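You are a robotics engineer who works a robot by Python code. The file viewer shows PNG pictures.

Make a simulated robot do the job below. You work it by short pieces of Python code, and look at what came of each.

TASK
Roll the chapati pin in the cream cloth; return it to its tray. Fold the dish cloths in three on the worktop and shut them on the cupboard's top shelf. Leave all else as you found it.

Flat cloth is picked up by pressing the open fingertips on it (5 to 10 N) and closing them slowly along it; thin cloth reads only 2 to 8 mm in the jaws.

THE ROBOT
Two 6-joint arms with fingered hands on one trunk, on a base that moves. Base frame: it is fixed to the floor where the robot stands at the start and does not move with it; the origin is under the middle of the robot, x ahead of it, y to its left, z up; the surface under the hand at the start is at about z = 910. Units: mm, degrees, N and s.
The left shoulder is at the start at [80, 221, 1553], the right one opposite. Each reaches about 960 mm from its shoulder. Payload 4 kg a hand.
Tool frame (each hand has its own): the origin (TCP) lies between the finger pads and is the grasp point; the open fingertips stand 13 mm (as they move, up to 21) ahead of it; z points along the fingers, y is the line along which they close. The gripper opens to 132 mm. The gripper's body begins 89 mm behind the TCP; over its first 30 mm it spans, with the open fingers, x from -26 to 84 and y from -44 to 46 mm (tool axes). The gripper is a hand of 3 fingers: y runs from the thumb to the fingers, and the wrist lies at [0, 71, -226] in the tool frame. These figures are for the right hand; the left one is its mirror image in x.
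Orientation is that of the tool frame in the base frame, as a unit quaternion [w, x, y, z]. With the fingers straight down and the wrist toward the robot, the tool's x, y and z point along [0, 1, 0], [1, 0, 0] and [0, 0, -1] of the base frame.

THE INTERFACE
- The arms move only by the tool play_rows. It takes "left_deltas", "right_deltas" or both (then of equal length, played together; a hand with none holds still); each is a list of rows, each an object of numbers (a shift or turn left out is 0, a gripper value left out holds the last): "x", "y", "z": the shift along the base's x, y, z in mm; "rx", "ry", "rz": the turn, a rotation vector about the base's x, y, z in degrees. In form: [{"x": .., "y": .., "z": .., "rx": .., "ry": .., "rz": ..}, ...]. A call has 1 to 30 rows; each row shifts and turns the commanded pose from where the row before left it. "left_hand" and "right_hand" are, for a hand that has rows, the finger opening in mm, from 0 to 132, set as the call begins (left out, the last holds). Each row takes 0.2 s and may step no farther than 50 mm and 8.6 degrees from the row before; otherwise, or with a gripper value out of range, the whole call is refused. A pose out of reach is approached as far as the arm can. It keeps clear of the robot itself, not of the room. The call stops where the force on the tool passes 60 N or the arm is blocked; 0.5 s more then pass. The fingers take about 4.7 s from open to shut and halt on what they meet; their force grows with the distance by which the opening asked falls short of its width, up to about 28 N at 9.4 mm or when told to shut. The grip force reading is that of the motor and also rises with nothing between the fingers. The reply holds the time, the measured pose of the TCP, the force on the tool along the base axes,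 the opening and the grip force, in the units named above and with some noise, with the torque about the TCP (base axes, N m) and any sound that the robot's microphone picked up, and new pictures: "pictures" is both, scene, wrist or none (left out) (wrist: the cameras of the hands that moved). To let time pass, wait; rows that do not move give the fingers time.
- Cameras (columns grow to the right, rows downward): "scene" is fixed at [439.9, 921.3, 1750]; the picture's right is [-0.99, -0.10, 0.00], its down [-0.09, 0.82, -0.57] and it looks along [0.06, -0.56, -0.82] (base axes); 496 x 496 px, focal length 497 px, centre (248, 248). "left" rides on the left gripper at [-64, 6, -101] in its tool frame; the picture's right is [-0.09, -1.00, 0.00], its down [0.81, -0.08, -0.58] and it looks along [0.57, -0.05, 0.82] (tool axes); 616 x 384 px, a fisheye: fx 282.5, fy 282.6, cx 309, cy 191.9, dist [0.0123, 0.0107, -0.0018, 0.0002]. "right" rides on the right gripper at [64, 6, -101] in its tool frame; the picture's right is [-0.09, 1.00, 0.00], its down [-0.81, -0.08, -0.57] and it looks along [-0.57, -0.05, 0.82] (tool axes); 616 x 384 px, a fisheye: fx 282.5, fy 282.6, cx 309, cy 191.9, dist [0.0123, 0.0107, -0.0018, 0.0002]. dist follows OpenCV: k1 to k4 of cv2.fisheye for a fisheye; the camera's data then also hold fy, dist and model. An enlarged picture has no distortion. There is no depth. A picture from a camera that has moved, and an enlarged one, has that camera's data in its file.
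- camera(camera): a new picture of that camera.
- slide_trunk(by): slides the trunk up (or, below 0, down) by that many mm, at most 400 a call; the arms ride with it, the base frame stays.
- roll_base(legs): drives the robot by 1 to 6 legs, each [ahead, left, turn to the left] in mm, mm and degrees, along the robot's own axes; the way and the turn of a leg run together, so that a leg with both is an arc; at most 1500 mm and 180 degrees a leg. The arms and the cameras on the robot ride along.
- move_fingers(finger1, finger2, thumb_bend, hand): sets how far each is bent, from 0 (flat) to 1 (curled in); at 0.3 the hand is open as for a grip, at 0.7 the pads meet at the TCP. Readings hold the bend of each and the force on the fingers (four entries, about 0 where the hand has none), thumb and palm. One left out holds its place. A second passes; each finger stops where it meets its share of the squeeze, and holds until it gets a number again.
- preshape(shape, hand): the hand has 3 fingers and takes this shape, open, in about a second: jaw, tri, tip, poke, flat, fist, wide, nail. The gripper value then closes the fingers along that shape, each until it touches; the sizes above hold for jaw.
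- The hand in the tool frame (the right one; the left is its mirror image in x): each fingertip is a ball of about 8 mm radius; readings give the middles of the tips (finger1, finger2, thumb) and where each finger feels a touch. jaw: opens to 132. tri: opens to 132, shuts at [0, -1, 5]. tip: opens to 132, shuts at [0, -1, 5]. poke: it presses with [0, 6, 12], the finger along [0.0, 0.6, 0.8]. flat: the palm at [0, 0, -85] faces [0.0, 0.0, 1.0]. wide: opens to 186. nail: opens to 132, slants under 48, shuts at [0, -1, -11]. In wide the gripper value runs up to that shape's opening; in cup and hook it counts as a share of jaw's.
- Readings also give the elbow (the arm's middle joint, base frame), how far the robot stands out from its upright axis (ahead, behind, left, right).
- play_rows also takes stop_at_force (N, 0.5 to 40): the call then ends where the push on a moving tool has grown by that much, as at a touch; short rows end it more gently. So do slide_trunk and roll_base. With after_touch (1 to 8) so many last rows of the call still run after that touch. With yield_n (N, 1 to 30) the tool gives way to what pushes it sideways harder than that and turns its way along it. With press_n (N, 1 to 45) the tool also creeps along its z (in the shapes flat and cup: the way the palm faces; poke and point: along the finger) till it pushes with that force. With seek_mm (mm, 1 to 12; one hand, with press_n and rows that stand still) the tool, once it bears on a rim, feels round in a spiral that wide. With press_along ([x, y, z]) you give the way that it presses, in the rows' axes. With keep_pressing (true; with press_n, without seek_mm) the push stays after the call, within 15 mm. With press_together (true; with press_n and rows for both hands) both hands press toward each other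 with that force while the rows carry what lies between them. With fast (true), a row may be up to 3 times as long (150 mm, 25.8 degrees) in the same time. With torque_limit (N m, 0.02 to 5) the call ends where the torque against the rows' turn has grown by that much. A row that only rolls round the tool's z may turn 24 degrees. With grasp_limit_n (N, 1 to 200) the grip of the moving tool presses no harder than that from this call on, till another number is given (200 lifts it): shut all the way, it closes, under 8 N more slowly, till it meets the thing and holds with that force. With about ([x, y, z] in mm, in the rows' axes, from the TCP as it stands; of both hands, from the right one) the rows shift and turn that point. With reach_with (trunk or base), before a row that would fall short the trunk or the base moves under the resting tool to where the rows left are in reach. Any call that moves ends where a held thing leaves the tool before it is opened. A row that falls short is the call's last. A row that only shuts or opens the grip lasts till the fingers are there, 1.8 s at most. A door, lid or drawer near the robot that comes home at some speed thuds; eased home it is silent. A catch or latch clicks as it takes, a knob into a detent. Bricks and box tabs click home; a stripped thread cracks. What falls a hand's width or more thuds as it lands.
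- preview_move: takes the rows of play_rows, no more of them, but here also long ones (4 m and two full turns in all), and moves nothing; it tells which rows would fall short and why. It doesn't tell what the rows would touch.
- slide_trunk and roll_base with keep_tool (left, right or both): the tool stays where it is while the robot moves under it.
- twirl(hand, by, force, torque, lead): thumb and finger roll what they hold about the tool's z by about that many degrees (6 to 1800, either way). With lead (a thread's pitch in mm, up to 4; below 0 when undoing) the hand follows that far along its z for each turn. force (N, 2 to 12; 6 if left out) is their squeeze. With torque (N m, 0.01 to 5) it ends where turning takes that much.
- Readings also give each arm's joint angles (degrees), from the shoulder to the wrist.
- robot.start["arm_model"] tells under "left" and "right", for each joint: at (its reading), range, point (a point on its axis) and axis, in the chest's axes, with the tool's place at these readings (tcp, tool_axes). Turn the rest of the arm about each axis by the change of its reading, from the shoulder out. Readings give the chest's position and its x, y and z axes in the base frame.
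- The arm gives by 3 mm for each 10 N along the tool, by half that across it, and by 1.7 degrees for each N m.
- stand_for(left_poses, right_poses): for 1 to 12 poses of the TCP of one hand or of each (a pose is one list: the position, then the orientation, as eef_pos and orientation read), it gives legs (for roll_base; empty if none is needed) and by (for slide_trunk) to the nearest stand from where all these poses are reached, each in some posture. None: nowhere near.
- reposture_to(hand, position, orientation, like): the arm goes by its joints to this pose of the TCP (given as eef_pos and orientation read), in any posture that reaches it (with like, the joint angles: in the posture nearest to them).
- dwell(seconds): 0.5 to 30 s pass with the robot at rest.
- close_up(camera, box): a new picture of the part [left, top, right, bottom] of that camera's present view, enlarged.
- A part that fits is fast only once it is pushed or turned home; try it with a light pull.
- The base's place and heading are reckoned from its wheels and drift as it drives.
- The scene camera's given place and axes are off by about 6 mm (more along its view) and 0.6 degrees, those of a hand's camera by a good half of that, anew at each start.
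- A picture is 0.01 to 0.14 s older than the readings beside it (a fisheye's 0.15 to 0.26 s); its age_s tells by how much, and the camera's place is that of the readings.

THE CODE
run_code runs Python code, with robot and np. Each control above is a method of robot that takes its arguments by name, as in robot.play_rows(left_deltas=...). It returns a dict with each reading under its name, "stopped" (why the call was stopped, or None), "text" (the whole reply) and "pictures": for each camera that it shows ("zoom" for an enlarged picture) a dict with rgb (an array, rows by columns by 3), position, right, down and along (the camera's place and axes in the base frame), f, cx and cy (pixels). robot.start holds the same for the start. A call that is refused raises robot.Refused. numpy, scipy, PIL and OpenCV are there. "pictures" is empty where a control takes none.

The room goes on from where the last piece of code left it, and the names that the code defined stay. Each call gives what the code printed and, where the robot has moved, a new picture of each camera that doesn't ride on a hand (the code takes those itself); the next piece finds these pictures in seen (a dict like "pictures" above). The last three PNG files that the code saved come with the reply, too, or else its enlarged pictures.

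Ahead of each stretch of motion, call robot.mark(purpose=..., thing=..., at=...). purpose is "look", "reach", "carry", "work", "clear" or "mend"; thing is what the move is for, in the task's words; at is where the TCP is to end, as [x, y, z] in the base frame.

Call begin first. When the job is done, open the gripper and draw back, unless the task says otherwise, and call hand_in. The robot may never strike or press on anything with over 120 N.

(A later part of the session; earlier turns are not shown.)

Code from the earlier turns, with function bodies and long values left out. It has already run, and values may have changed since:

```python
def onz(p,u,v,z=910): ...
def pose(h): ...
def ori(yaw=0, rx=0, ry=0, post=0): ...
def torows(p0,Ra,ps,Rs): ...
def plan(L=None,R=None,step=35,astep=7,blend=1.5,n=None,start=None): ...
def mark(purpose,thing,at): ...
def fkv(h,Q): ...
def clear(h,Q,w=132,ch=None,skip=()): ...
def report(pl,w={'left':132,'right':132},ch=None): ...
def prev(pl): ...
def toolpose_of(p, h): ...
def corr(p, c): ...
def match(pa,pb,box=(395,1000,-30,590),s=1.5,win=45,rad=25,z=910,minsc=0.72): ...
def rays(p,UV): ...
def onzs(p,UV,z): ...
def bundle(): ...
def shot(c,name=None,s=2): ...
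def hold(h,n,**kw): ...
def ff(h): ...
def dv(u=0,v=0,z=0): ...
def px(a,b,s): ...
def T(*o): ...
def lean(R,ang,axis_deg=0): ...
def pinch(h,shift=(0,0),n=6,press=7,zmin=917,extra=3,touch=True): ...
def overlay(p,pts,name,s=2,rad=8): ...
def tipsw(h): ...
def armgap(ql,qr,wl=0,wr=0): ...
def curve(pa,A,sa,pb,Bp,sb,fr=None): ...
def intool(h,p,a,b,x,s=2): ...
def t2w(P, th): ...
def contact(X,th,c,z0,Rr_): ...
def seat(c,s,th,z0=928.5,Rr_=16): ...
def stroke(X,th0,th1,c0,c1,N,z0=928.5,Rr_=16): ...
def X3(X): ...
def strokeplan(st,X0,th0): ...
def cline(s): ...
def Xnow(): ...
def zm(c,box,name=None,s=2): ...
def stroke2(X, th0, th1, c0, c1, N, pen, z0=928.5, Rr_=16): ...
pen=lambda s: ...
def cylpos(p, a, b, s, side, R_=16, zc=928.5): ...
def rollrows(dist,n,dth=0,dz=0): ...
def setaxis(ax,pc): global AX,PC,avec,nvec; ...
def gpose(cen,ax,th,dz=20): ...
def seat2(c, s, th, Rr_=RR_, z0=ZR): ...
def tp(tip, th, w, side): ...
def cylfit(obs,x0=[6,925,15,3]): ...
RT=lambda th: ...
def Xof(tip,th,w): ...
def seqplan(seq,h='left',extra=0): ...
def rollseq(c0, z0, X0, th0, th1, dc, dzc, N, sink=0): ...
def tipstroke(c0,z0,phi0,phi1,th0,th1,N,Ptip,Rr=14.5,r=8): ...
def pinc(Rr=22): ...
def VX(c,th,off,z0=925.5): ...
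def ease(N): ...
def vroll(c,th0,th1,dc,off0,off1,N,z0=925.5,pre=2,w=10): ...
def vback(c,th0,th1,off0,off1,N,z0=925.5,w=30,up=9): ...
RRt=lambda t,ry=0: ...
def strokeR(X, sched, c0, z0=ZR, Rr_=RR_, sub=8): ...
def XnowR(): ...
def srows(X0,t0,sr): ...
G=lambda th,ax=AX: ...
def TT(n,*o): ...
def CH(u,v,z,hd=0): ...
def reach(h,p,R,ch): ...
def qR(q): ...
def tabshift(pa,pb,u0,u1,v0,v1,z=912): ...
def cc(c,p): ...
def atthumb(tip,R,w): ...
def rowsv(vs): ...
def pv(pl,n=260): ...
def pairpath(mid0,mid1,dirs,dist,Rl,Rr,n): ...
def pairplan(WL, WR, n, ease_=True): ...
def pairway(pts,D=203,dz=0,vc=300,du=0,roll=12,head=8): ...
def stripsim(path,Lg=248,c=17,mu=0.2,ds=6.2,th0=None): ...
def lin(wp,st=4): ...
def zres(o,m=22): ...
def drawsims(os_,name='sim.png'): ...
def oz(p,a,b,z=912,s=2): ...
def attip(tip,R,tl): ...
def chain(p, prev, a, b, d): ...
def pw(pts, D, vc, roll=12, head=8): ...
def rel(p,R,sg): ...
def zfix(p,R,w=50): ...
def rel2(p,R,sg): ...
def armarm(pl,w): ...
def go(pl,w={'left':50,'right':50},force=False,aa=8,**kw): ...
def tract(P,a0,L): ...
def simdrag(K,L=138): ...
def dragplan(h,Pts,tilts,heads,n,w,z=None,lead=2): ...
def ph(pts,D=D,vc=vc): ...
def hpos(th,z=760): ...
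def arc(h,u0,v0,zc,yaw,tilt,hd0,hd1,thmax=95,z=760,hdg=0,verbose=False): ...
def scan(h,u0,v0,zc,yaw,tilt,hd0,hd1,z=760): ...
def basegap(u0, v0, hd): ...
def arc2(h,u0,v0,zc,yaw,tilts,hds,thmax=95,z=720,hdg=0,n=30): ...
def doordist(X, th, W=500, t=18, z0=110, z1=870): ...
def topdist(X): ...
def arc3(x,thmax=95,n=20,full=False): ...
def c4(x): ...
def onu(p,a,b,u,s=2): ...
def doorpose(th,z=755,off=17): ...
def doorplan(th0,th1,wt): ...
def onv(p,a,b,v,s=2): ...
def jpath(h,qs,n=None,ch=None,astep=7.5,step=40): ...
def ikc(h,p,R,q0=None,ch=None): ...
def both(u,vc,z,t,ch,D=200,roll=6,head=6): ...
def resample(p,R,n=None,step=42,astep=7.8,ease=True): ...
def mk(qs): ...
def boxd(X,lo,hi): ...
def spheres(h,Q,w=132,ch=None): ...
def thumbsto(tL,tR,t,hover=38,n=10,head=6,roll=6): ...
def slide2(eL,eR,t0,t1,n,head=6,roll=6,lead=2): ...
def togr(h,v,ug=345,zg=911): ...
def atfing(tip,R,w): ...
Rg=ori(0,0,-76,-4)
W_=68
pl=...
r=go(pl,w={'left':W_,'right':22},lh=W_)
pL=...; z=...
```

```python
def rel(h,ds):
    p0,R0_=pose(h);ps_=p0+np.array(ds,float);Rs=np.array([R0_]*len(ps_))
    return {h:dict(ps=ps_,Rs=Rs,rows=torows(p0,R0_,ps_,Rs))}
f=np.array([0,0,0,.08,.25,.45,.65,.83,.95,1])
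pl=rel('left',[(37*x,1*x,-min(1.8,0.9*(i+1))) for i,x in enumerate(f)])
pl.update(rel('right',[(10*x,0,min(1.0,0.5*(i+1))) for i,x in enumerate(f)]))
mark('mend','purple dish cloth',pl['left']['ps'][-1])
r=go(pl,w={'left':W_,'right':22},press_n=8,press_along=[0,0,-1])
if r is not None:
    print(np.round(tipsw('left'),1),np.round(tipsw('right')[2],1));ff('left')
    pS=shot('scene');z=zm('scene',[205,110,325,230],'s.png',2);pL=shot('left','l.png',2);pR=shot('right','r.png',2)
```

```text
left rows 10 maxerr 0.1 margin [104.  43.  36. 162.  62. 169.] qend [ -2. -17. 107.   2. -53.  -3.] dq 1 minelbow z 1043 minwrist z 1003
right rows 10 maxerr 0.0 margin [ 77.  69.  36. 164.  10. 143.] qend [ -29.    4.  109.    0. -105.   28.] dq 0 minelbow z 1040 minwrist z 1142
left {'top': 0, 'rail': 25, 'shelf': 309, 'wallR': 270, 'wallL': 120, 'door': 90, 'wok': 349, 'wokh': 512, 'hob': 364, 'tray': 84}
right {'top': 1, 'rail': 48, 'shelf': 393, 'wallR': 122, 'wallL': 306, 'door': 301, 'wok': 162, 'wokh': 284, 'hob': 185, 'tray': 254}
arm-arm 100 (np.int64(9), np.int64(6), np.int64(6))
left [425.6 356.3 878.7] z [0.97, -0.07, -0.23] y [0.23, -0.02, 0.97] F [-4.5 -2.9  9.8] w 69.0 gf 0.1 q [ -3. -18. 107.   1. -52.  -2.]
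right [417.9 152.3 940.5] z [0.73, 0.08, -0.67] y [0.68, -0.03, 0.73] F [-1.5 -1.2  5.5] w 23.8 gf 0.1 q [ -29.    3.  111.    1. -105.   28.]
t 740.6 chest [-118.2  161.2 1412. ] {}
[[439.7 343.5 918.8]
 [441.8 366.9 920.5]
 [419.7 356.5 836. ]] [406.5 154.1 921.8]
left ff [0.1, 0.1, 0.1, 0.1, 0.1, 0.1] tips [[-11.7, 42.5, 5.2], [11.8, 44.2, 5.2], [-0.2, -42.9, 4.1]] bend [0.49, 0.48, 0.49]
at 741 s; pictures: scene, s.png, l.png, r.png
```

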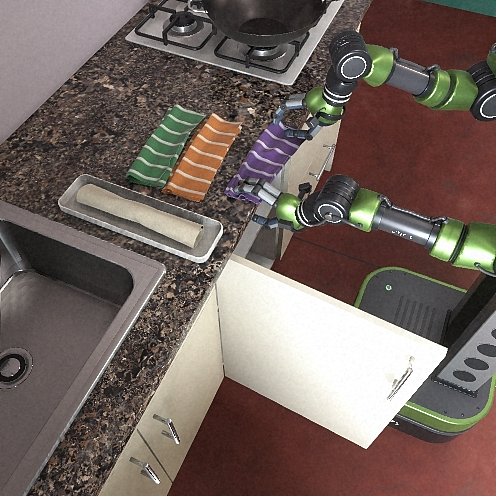

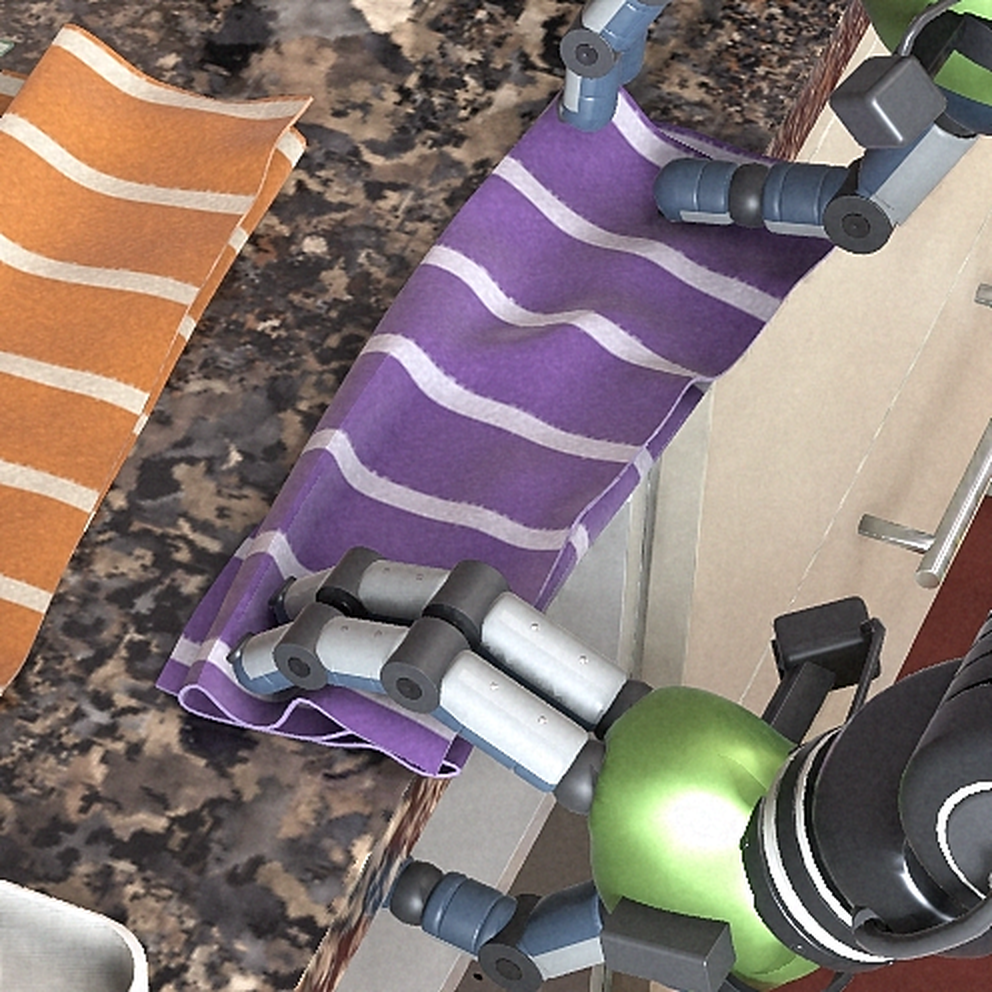

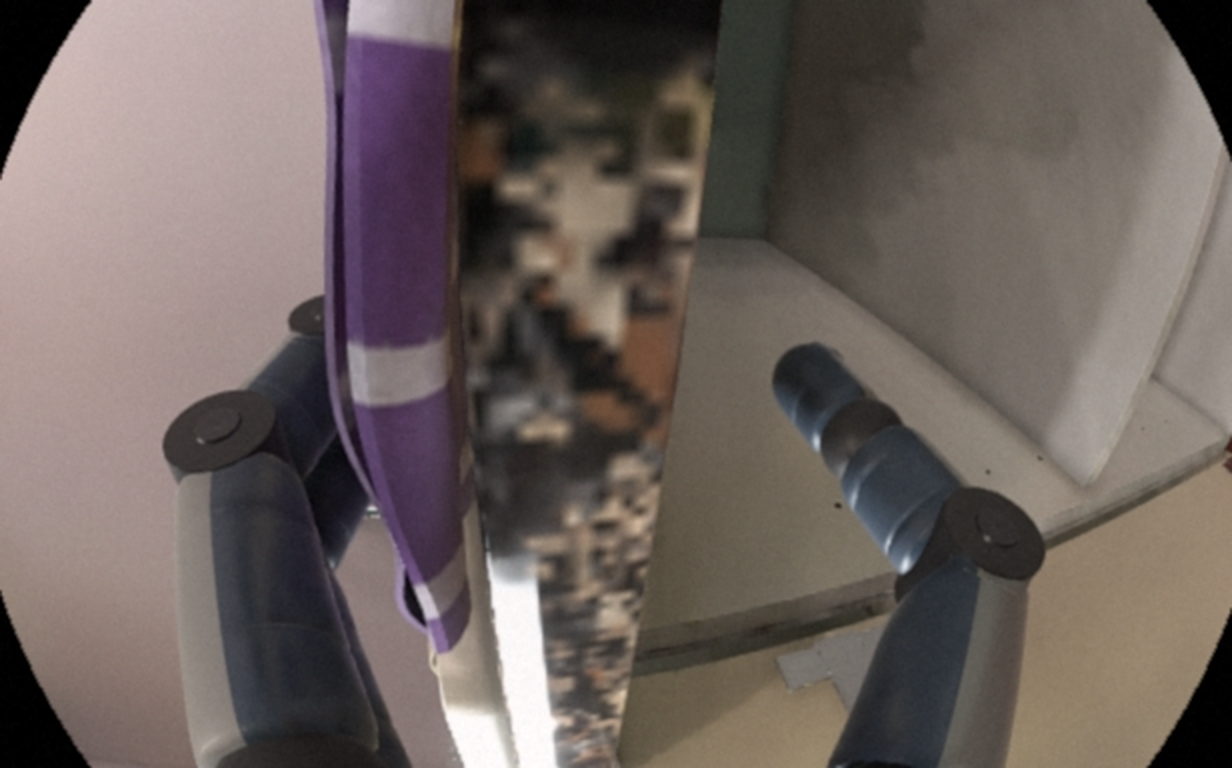

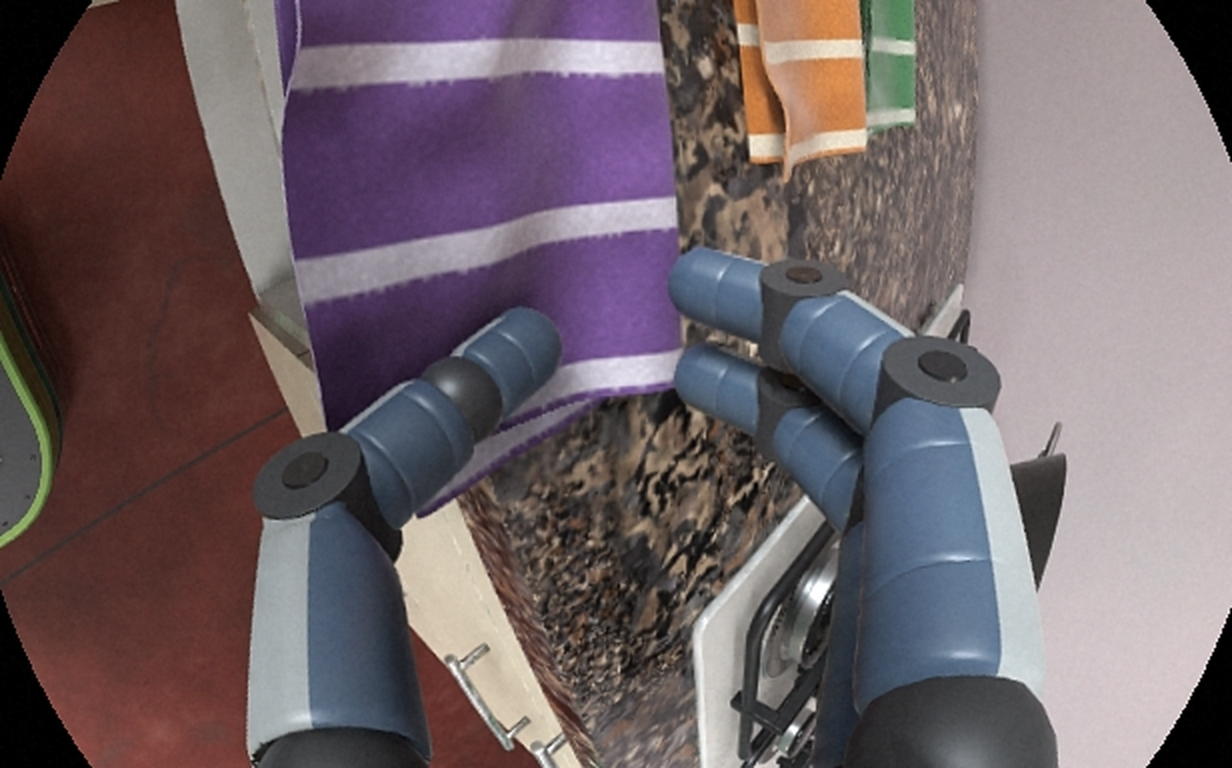

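```python
TT('L fold corner',(z,458,772,2),(pL,443,651,2))
TT('S2 fold',(z,582,548,2),(pL,352,375,2))
TT('S2 hem',(z,566,541,2),(pL,333,378,2))
print('L',[np.round(onv(z,a,b,379)).tolist() for a,b in[(458,772),(437,773),(298,700),(180,697),(156,686)]])
print('R fold',oz(pR,418,516,914),'hem',oz(pR,326,425,915),oz(pR,298,290,915))
print('face',np.round(onz(pL,*px(540,560,2),911)),np.round(onz(pL,*px(672,400,2),880)),np.round(onz(pL,*px(672,400,2),876)),np.round(pL['position']))
TT('edge pt',(pL,540,560,2),(z,352,870,2))
```

```text
L fold corner [381.4 379.3 919. ] [1.4 1.4]
S2 fold [375.6 314.3 927.4] [11.4 11.4]
S2 hem [379.6 316.8 930.6] [11.5 11.5]
L [[382.0, 379.0, 920.0], [388.0, 379.0, 917.0], [428.0, 379.0, 927.0], [462.0, 379.0, 911.0], [469.0, 379.0, 913.0]]
R fold [372. 123. 914.] hem [361. 156. 915.] [366. 182. 915.]
face [297. 262. 911.] [392. 340. 880.] [401. 346. 876.] [327. 296. 908.]
edge pt [406.8 395.9 894.3] [5.6 5.6]
at 741 s; pictures: none, as the robot has not moved
```

```python
def fpath(h,keys):
    # keys: (u,v,z of the fingertips, tilt, opening), one per row
    sg=1 if h=='left' else -1;p0,R0_=pose(h)
    Rs=np.array([ori(0,0,-k[3],-sg*4) for k in keys]);ps_=np.array([atfing(k[:3],R,k[4]) for k,R in zip(keys,Rs)])
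    print('thumb',np.round([(p+R@[0,-(k[4]/2+9),4])[[0,2]] for p,R,k in zip(ps_,Rs,keys)]).tolist())
    return {h:dict(ps=ps_,Rs=Rs,rows=torows(p0,R0_,ps_,Rs))}
v_=354
pl=fpath('left',[(441,v_,928,76,68),(438,v_,938,76,68),(424,v_,940,75,68),(410,v_,940,73,68),(404,v_,940,71,68)])
mark('reach','purple dish cloth',(378,v_,915))
r=go(pl,w={'left':68,'right':22},quiet=True)
if r is not None:
    pl=fpath('left',[(404,v_,940,68,62),(404,v_,939,65,56),(404,v_,938,62,50),(404,v_,937,59,45),(404,v_,936,57,39),(404,v_,935,56,33),(404,v_,934,55,28),(404,v_,932,55,24),(404,v_,930,55,24)])
    r=go(pl,w={'left':24,'right':22},lh=24)
    print(np.round(tipsw('left'),1))
    pS=shot('scene');z=zm('scene',[215,140,305,230],'s.png',2);pL=shot('left','l.png',2)
```

```text
thumb [[419.0, 846.0], [416.0, 856.0], [401.0, 858.0], [384.0, 859.0], [375.0, 860.0]]
left rows 5 maxerr 0.1 margin [104.  44.  30. 163.  51. 170.] qend [ -3. -22. 117.   1. -64.  -1.] dq 3 minelbow z 1043 minwrist z 1011
left {'top': 4, 'rail': 23, 'shelf': 317, 'wallR': 269, 'wallL': 124, 'door': 94, 'wok': 346, 'wokh': 507, 'hob': 362, 'tray': 87}
arm-arm 89 (np.int64(1), np.int64(6), np.int64(6))
thumb [[373.0, 867.0], [372.0, 873.0], [372.0, 879.0], [371.0, 884.0], [373.0, 889.0], [375.0, 894.0], [377.0, 898.0], [380.0, 899.0], [380.0, 897.0]]
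left rows 9 maxerr 0.1 margin [104.  45.  26. 163.  22. 171.] qend [ -3. -14. 121.   0. -92.  -1.] dq 5 minelbow z 1039 minwrist z 1056
left {'top': 1, 'rail': 58, 'shelf': 362, 'wallR': 291, 'wallL': 127, 'door': 110, 'wok': 350, 'wokh': 500, 'hob': 371, 'tray': 87}
arm-arm 62 (np.int64(7), np.int64(6), np.int64(6))
left [387.8 355.3 916.6] z [0.82, -0.05, -0.57] y [0.57, -0.04, 0.82] F [-2.5 -2.3  2.7] w 23.8 gf 0.0 q [ -4. -14. 122.  -0. -92.  -0.]
right [420.  152.2 938.8] z [0.74, 0.08, -0.67] y [0.68, -0.03, 0.74] F [-1.6 -1.7  4.7] w 20.1 gf 0.0 q [ -29.    3.  110.    0. -105.   28.]
t 745.7 chest [-116.   161.6 1412. ] {}
[[402.5 342.7 929.5]
 [404.2 366.1 930.7]
 [379.2 356.1 897. ]]
at 746 s; pictures: scene, s.png, l.png
```

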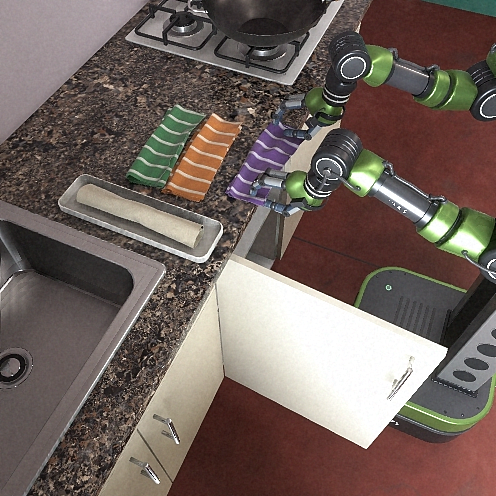

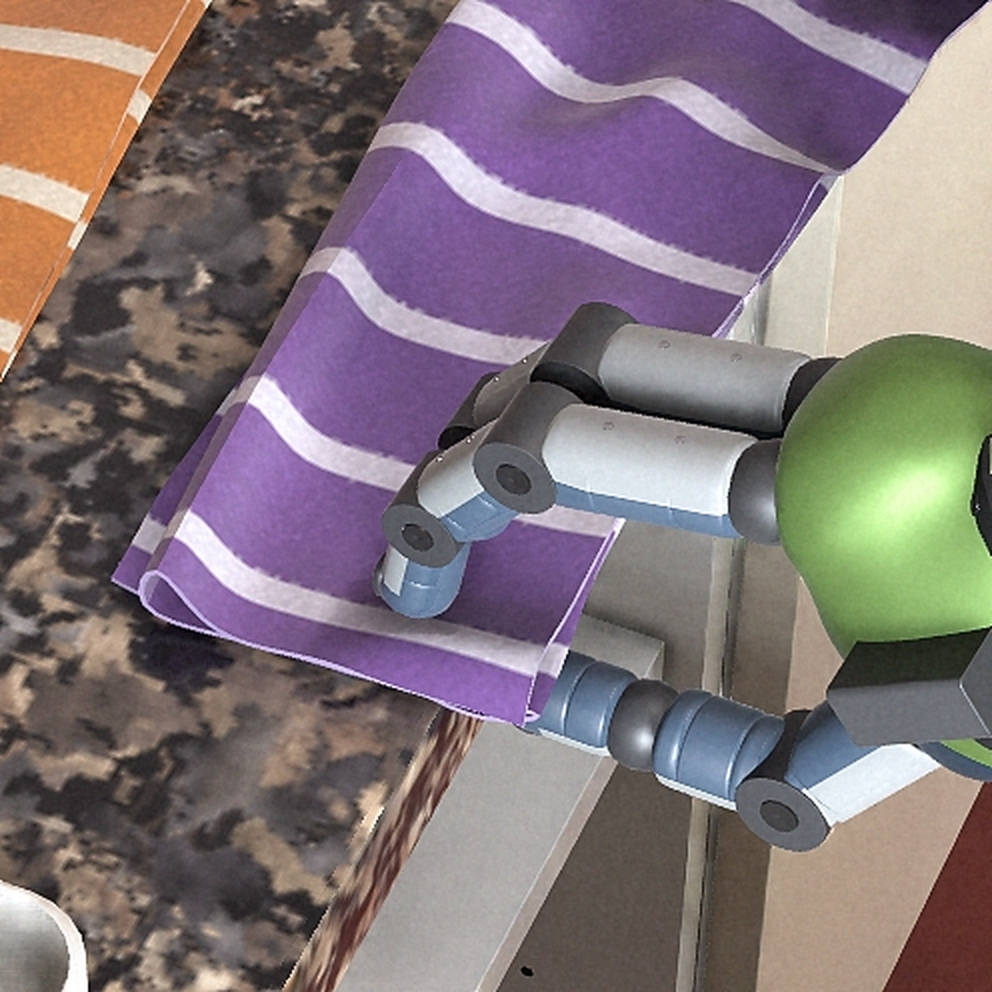

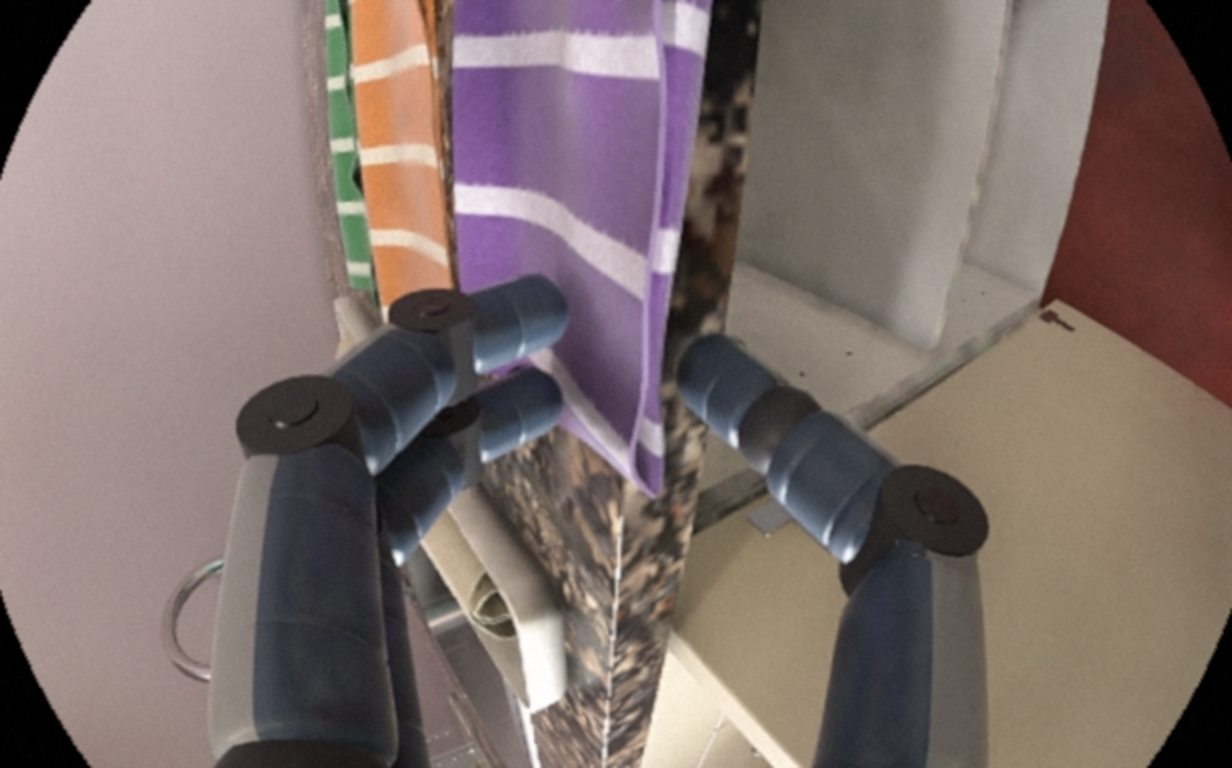

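```python
pl=fpath('left',[(405,v_,925,55,24),(405,v_,920.5,55,24),(405,v_,919.3,55,24),(403,v_,919.3,58,24),(400,v_,919.3,63,24),(397,v_,919.3,68,24),(395,v_,919.3,72,24),(394.5,v_,919.3,74,24)])
mark('reach','purple dish cloth',(378,v_,915))
r=go(pl,w={'left':24,'right':22})
print(np.round(tipsw('left'),1))
pS=shot('scene');z=zm('scene',[215,140,305,230],'s.png',2);pL=shot('left','l.png',2)
```

```text
thumb [[381.0, 892.0], [381.0, 887.0], [381.0, 886.0], [380.0, 885.0], [380.0, 883.0], [381.0, 881.0], [381.0, 880.0], [382.0, 880.0]]
left rows 8 maxerr 0.1 margin [104.  42.  27. 163.  24. 171.] qend [ -3. -24. 116.   1. -59.  -1.] dq 8 minelbow z 1039 minwrist z 1031
left {'top': -1, 'rail': 50, 'shelf': 357, 'wallR': 288, 'wallL': 124, 'door': 103, 'wok': 349, 'wokh': 501, 'hob': 370, 'tray': 87}
arm-arm 64 (np.int64(0), np.int64(6), np.int64(6))
left [383.6 355.1 902.4] z [0.96, -0.06, -0.28] y [0.28, -0.02, 0.96] F [-1.6 -2.4  3.8] w 22.8 gf 0.0 q [ -4. -24. 117.  -0. -59.   0.]
right [420.6 152.2 938.6] z [0.74, 0.08, -0.67] y [0.68, -0.03, 0.74] F [ 0.8 -0.9  3.2] w 23.5 gf 0.0 q [ -29.    3.  110.    0. -105.   28.]
t 747.9 chest [-116.   161.6 1412. ] {}
[[393.9 341.9 920.1]
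 [397.  367.2 920.6]
 [381.9 355.5 881.1]]
at 748 s; pictures: scene, s.png, l.png
```

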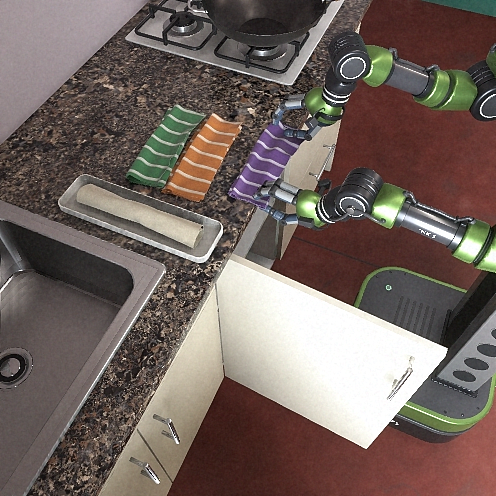

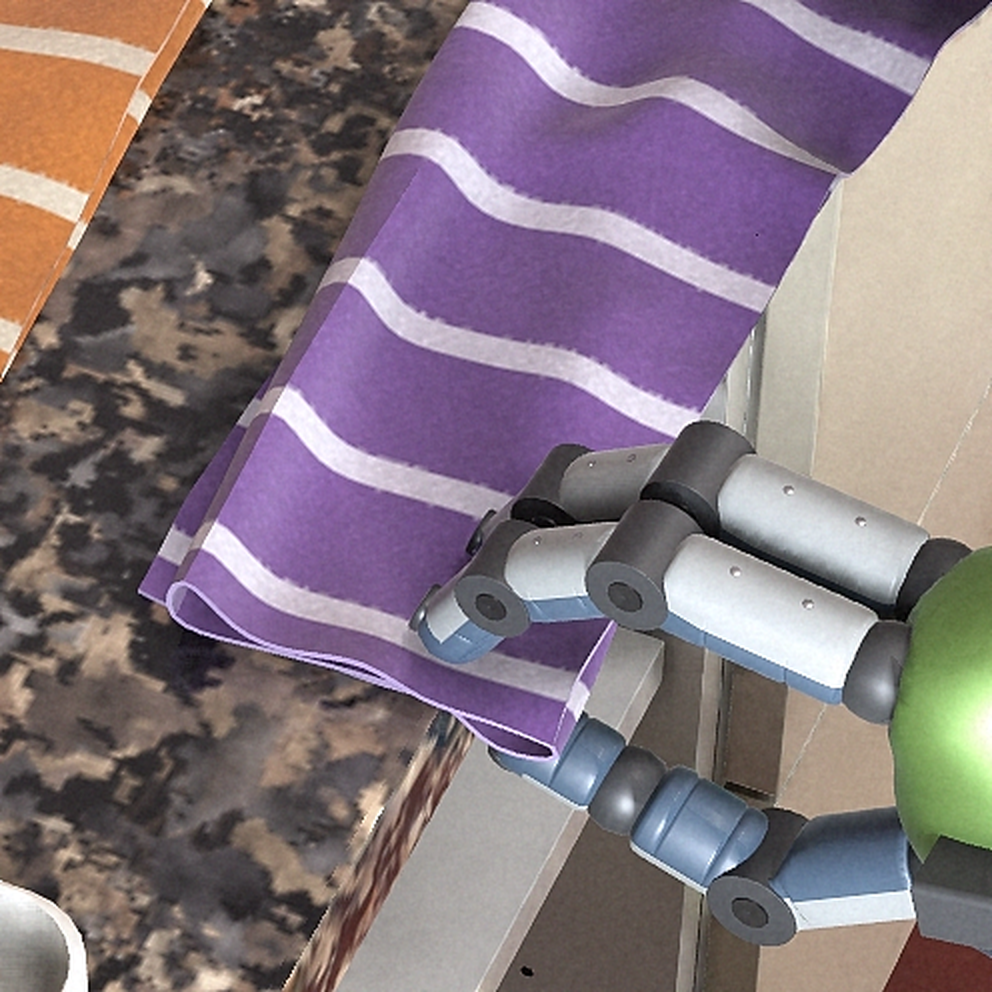

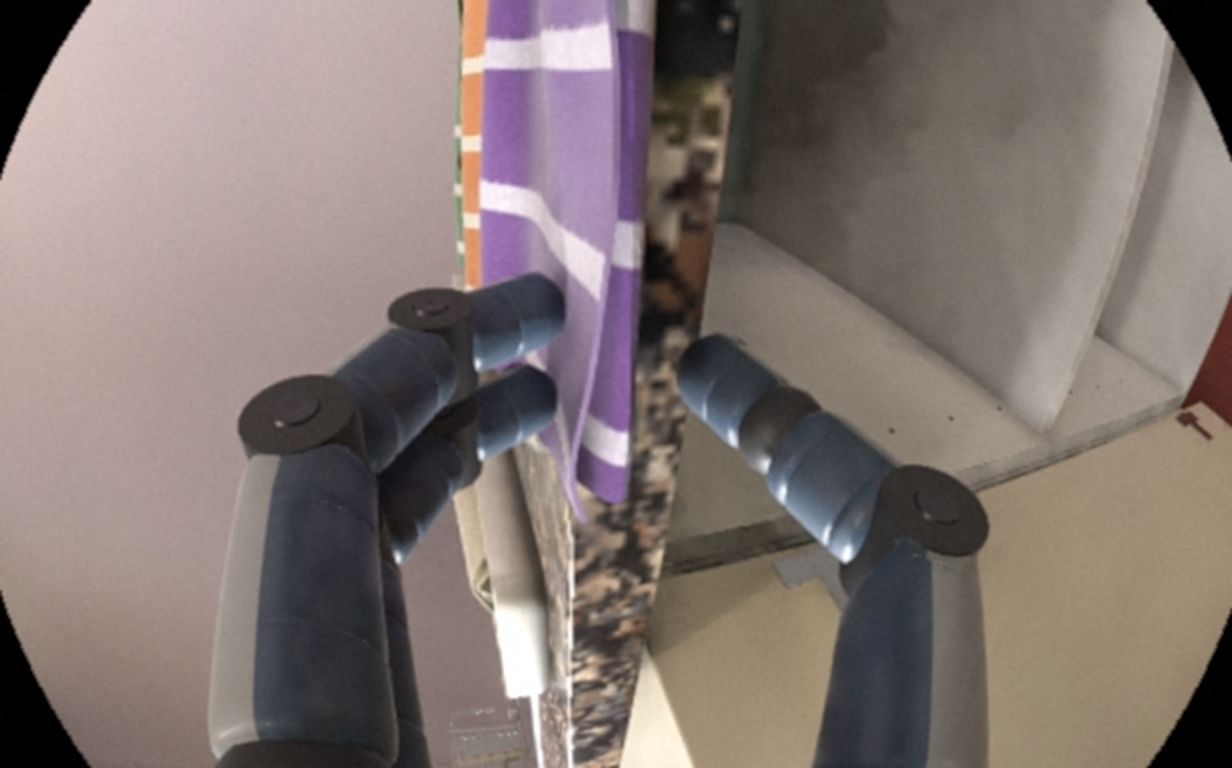

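```python
pl=rel('left',[(-1.5,0,2),(-3,0,4.3),(-4.7,0,6.6),(-6,0,8.8),(-7,0,10.8),(-7.3,0,12),(-7.3,0,12)])
mark('reach','purple dish cloth',pl['left']['ps'][-1])
r=go(pl,w={'left':8,'right':22},lh=0);ff('left')
pS=shot('scene');z=zm('scene',[205,110,325,230],'s.png',2);pL=shot('left','l.png',2);pR=shot('right','r.png',2)
```

```text
left rows 7 maxerr 0.0 margin [103.  41.  28. 164.  54. 171.] qend [ -4. -25. 119.   0. -61.  -0.] dq 1 minelbow z 1054 minwrist z 1035
left {'top': -6, 'rail': 59, 'shelf': 367, 'wallR': 291, 'wallL': 127, 'door': 105, 'wok': 366, 'wokh': 514, 'hob': 383, 'tray': 89}
arm-arm 90 (np.int64(5), np.int64(6), np.int64(6))
left [376.7 354.6 914.2] z [0.96, -0.06, -0.28] y [0.27, -0.02, 0.96] F [-2.9 -3.1  4.2] w 0.0 gf 27.7 q [ -4. -25. 120.  -0. -60.   0.]
right [420.6 152.3 938.6] z [0.74, 0.08, -0.67] y [0.68, -0.03, 0.74] F [ 0.9 -0.6  3.6] w 23.8 gf 0.1 q [ -29.    3.  110.    0. -105.   28.]
t 750.0 chest [-116.3  161.4 1412.1] {}
left ff [0.1, 0.1, 0.0, 0.1, 0.0, 0.0] tips [[-11.7, 6.2, 6.6], [12.2, 7.0, 6.7], [0.3, -6.4, 4.0]] bend [0.71, 0.7, 0.7]
at 750 s; pictures: scene, s.png, l.png, r.png
```

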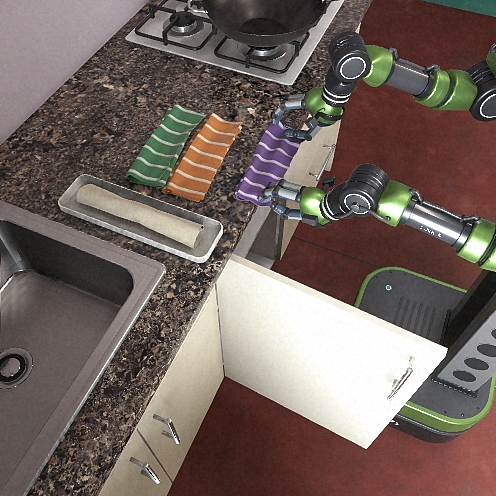

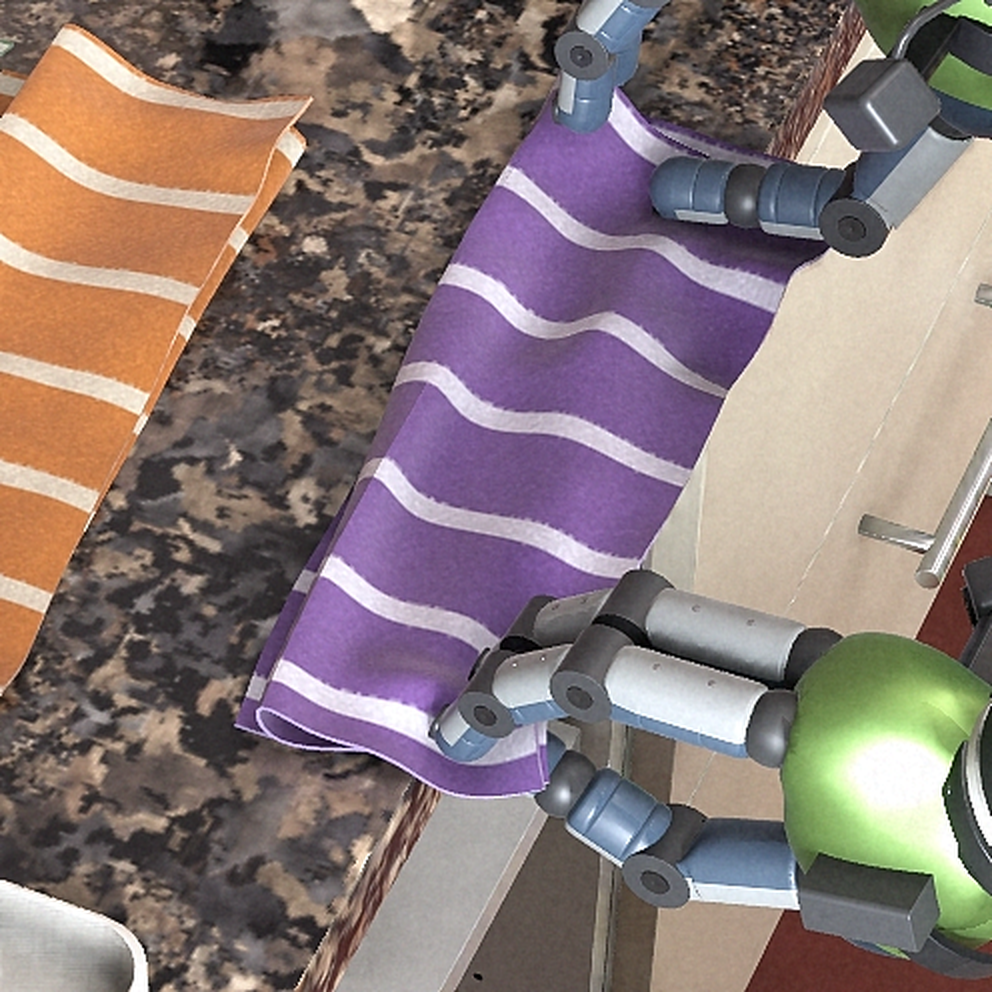

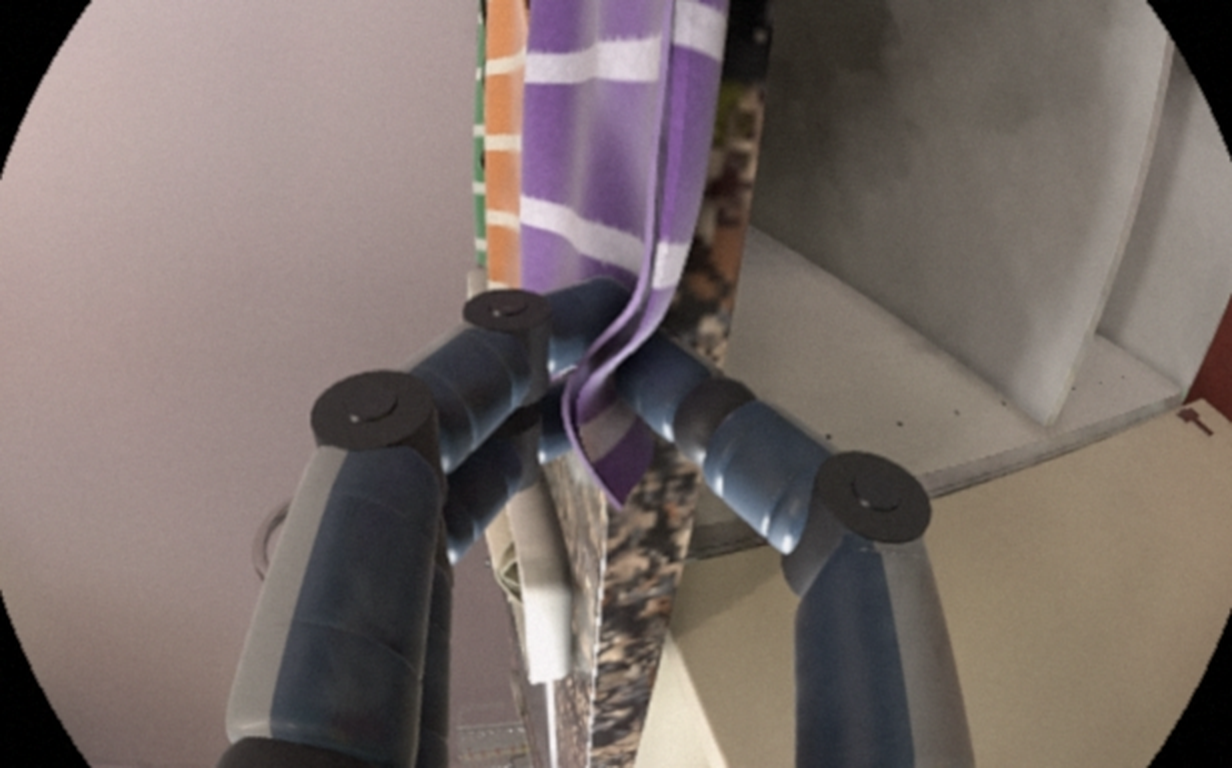

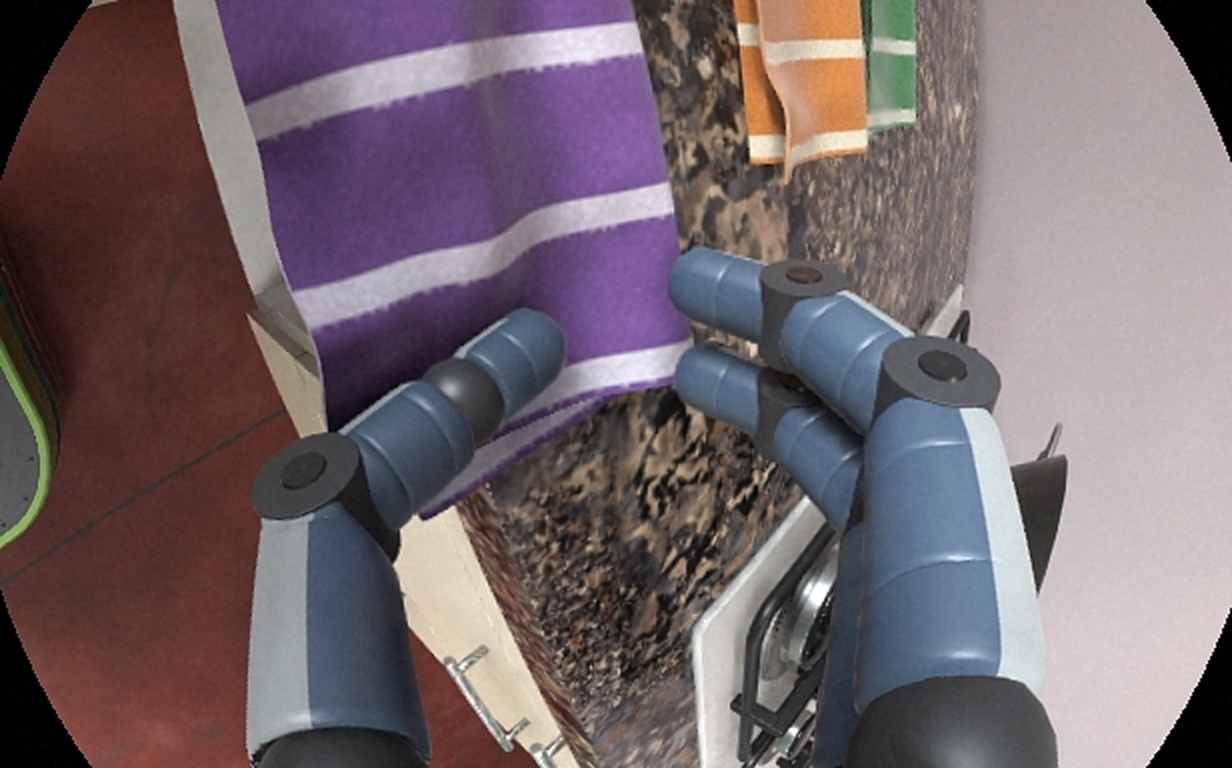

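```python
f=np.array([.15,.45,.75,.93,1])
pl=rel('left',[(14*x**2,0,19*min(1,1.5*x)) for x in f]);pl.update(rel('right',[(14*x,0,-0.4) for x in f]))
mark('reach','purple dish cloth',(377,160,915))
r=go(pl,w={'left':0,'right':22})
if r is not None:
    print(np.round(tipsw('right')[2],1))
    pS=shot('scene');z=zm('scene',[205,110,325,230],'s.png',2);pR=shot('right','r.png',2)
```

```text
left rows 5 maxerr 0.1 margin [103.  41.  26. 164.  51. 171.] qend [ -4. -23. 121.   0. -64.  -1.] dq 2 minelbow z 1052 minwrist z 1049
right rows 5 maxerr 0.0 margin [ 78.  70.  38. 163.  10. 144.] qend [ -28.    6.  107.    1. -104.   27.] dq 1 minelbow z 1041 minwrist z 1142
left {'top': 3, 'rail': 63, 'shelf': 385, 'wallR': 293, 'wallL': 132, 'door': 112, 'wok': 358, 'wokh': 506, 'hob': 378, 'tray': 88}
right {'top': 0, 'rail': 39, 'shelf': 390, 'wallR': 121, 'wallL': 302, 'door': 300, 'wok': 156, 'wokh': 281, 'hob': 181, 'tray': 251}
arm-arm 81 (np.int64(4), np.int64(6), np.int64(6))
left [390.6 355.1 932.5] z [0.96, -0.06, -0.28] y [0.28, -0.02, 0.96] F [-2.5 -3.   1.5] w 0.0 gf 27.9 q [ -4. -23. 121.   0. -64.  -0.]
right [433.4 152.2 938.7] z [0.73, 0.08, -0.67] y [0.68, -0.03, 0.73] F [-2.  -0.6  5.7] w 20.7 gf 0.0 q [ -28.    5.  108.    1. -105.   27.]
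t 751.4 chest [-116.3  161.6 1412. ] {}
[423.5 152.9 920.9]
at 751 s; pictures: scene, s.png, r.png
```

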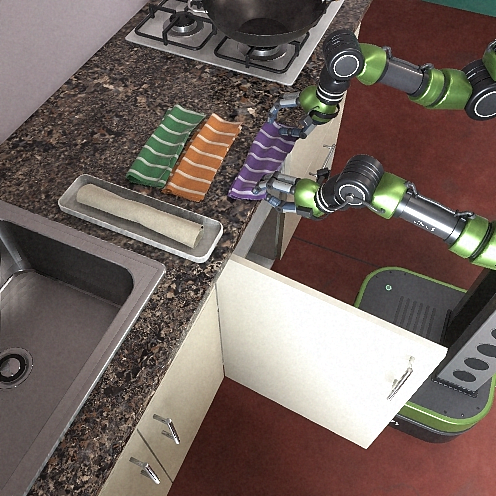

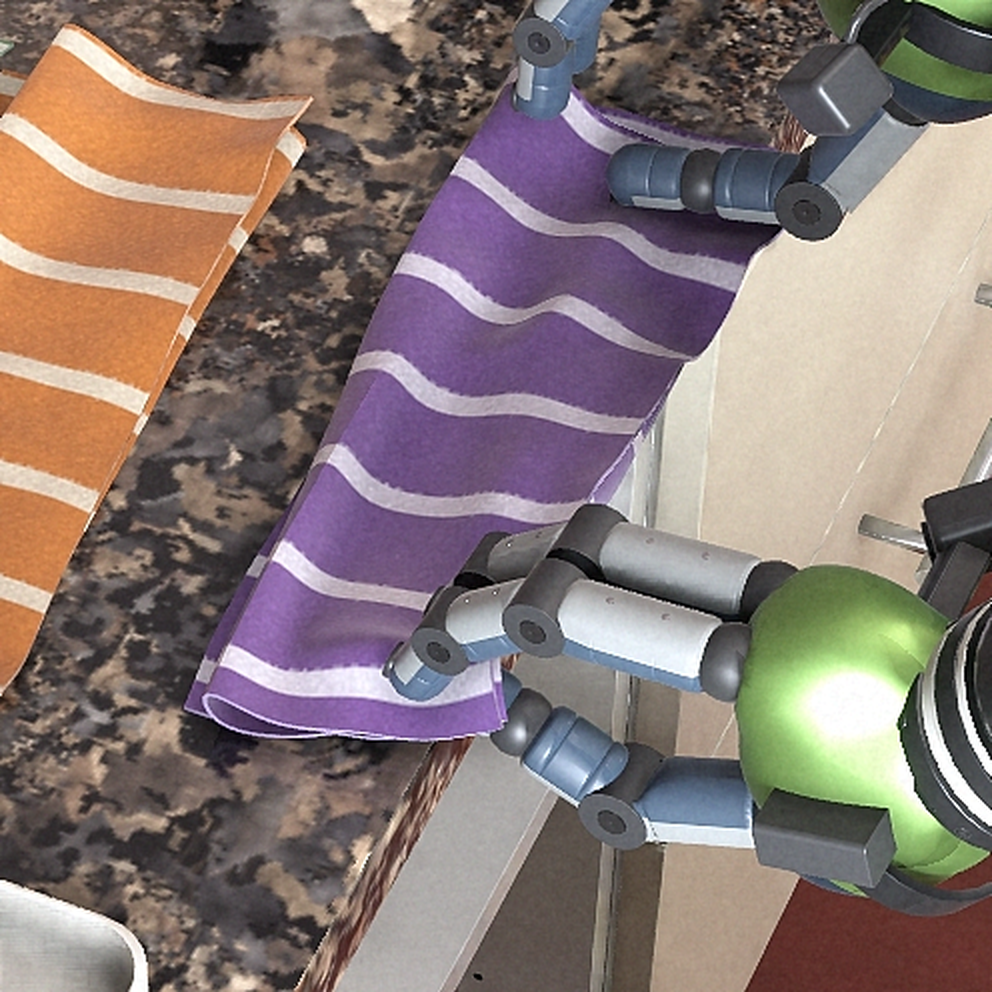

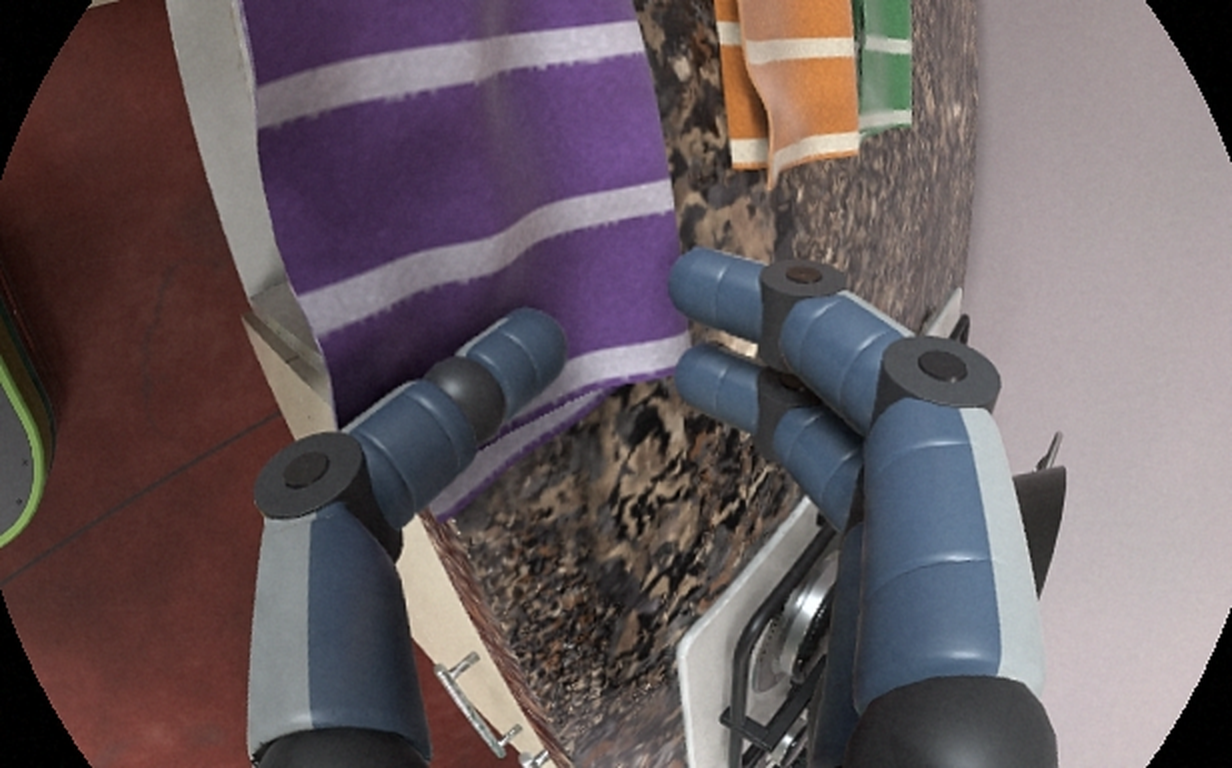

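```python
print('fold',oz(pR,440,520,914),'hem',oz(pR,336,425,914),oz(pR,305,318,914),oz(pR,256,110,916))
def tpath(h,keys):
    # keys: (u,v,z of the thumb tip, tilt, opening, roll), one per row
    sg=1 if h=='left' else -1;p0,R0_=pose(h)
    Rs=np.array([ori(sg*k[5],0,-k[3],-sg*(4+k[5]/3)) for k in keys]);ps_=np.array([atthumb(k[:3],R,k[4]) for k,R in zip(keys,Rs)])
    return {h:dict(ps=ps_,Rs=Rs,rows=torows(p0,R0_,ps_,Rs))}
vr=154
pl=tpath('right',[(423,vr,930,48,24,6),(417,vr,940,49,27,5),(398,vr,942,51,30,4),(375,vr,938,53,30,2),(360,vr,926,55,30,1),(357,vr,910,56,30,0),(360,vr,900,56,30,0)])
r=go(pl,w={'left':0,'right':30},rh=30)
if r is not None:
    print(np.round(tipsw('right'),1))
    pS=shot('scene');z=zm('scene',[240,100,330,190],'s.png',2);pR=shot('right','r.png',2)
```

```text
fold [391. 119. 914.] hem [378. 154. 914.] [380. 177. 914.] [381. 215. 916.]
right rows 7 maxerr 0.2 margin [ 69.  60.  29. 155.   8. 140.] qend [-38.  -6. 115.  -9. -95.  32.] dq 4 minelbow z 1035 minwrist z 1107
right {'top': 7, 'rail': 47, 'shelf': 382, 'wallR': 124, 'wallL': 306, 'door': 285, 'wok': 153, 'wokh': 281, 'hob': 181, 'tray': 253}
arm-arm 40 (np.int64(6), np.int64(6), np.int64(6))
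left [391.3 355.2 932.4] z [0.96, -0.06, -0.28] y [0.28, -0.02, 0.96] F [-2.1 -2.4  1.4] w 0.0 gf 27.8 q [ -4. -23. 121.   0. -64.  -0.]
right [371.  154.  918.6] z [0.83, 0.05, -0.56] y [0.56, 0.03, 0.83] F [ 0.  -1.7 -3.5] w 29.6 gf 0.1 q [-38.  -7. 115.  -9. -94.  33.]
t 753.4 chest [-115.3  161.5 1412. ] {}
[[387.2 167.  934.6]
 [388.1 143.5 935.1]
 [361.  153.2 895.6]]
at 753 s; pictures: scene, s.png, r.png
```

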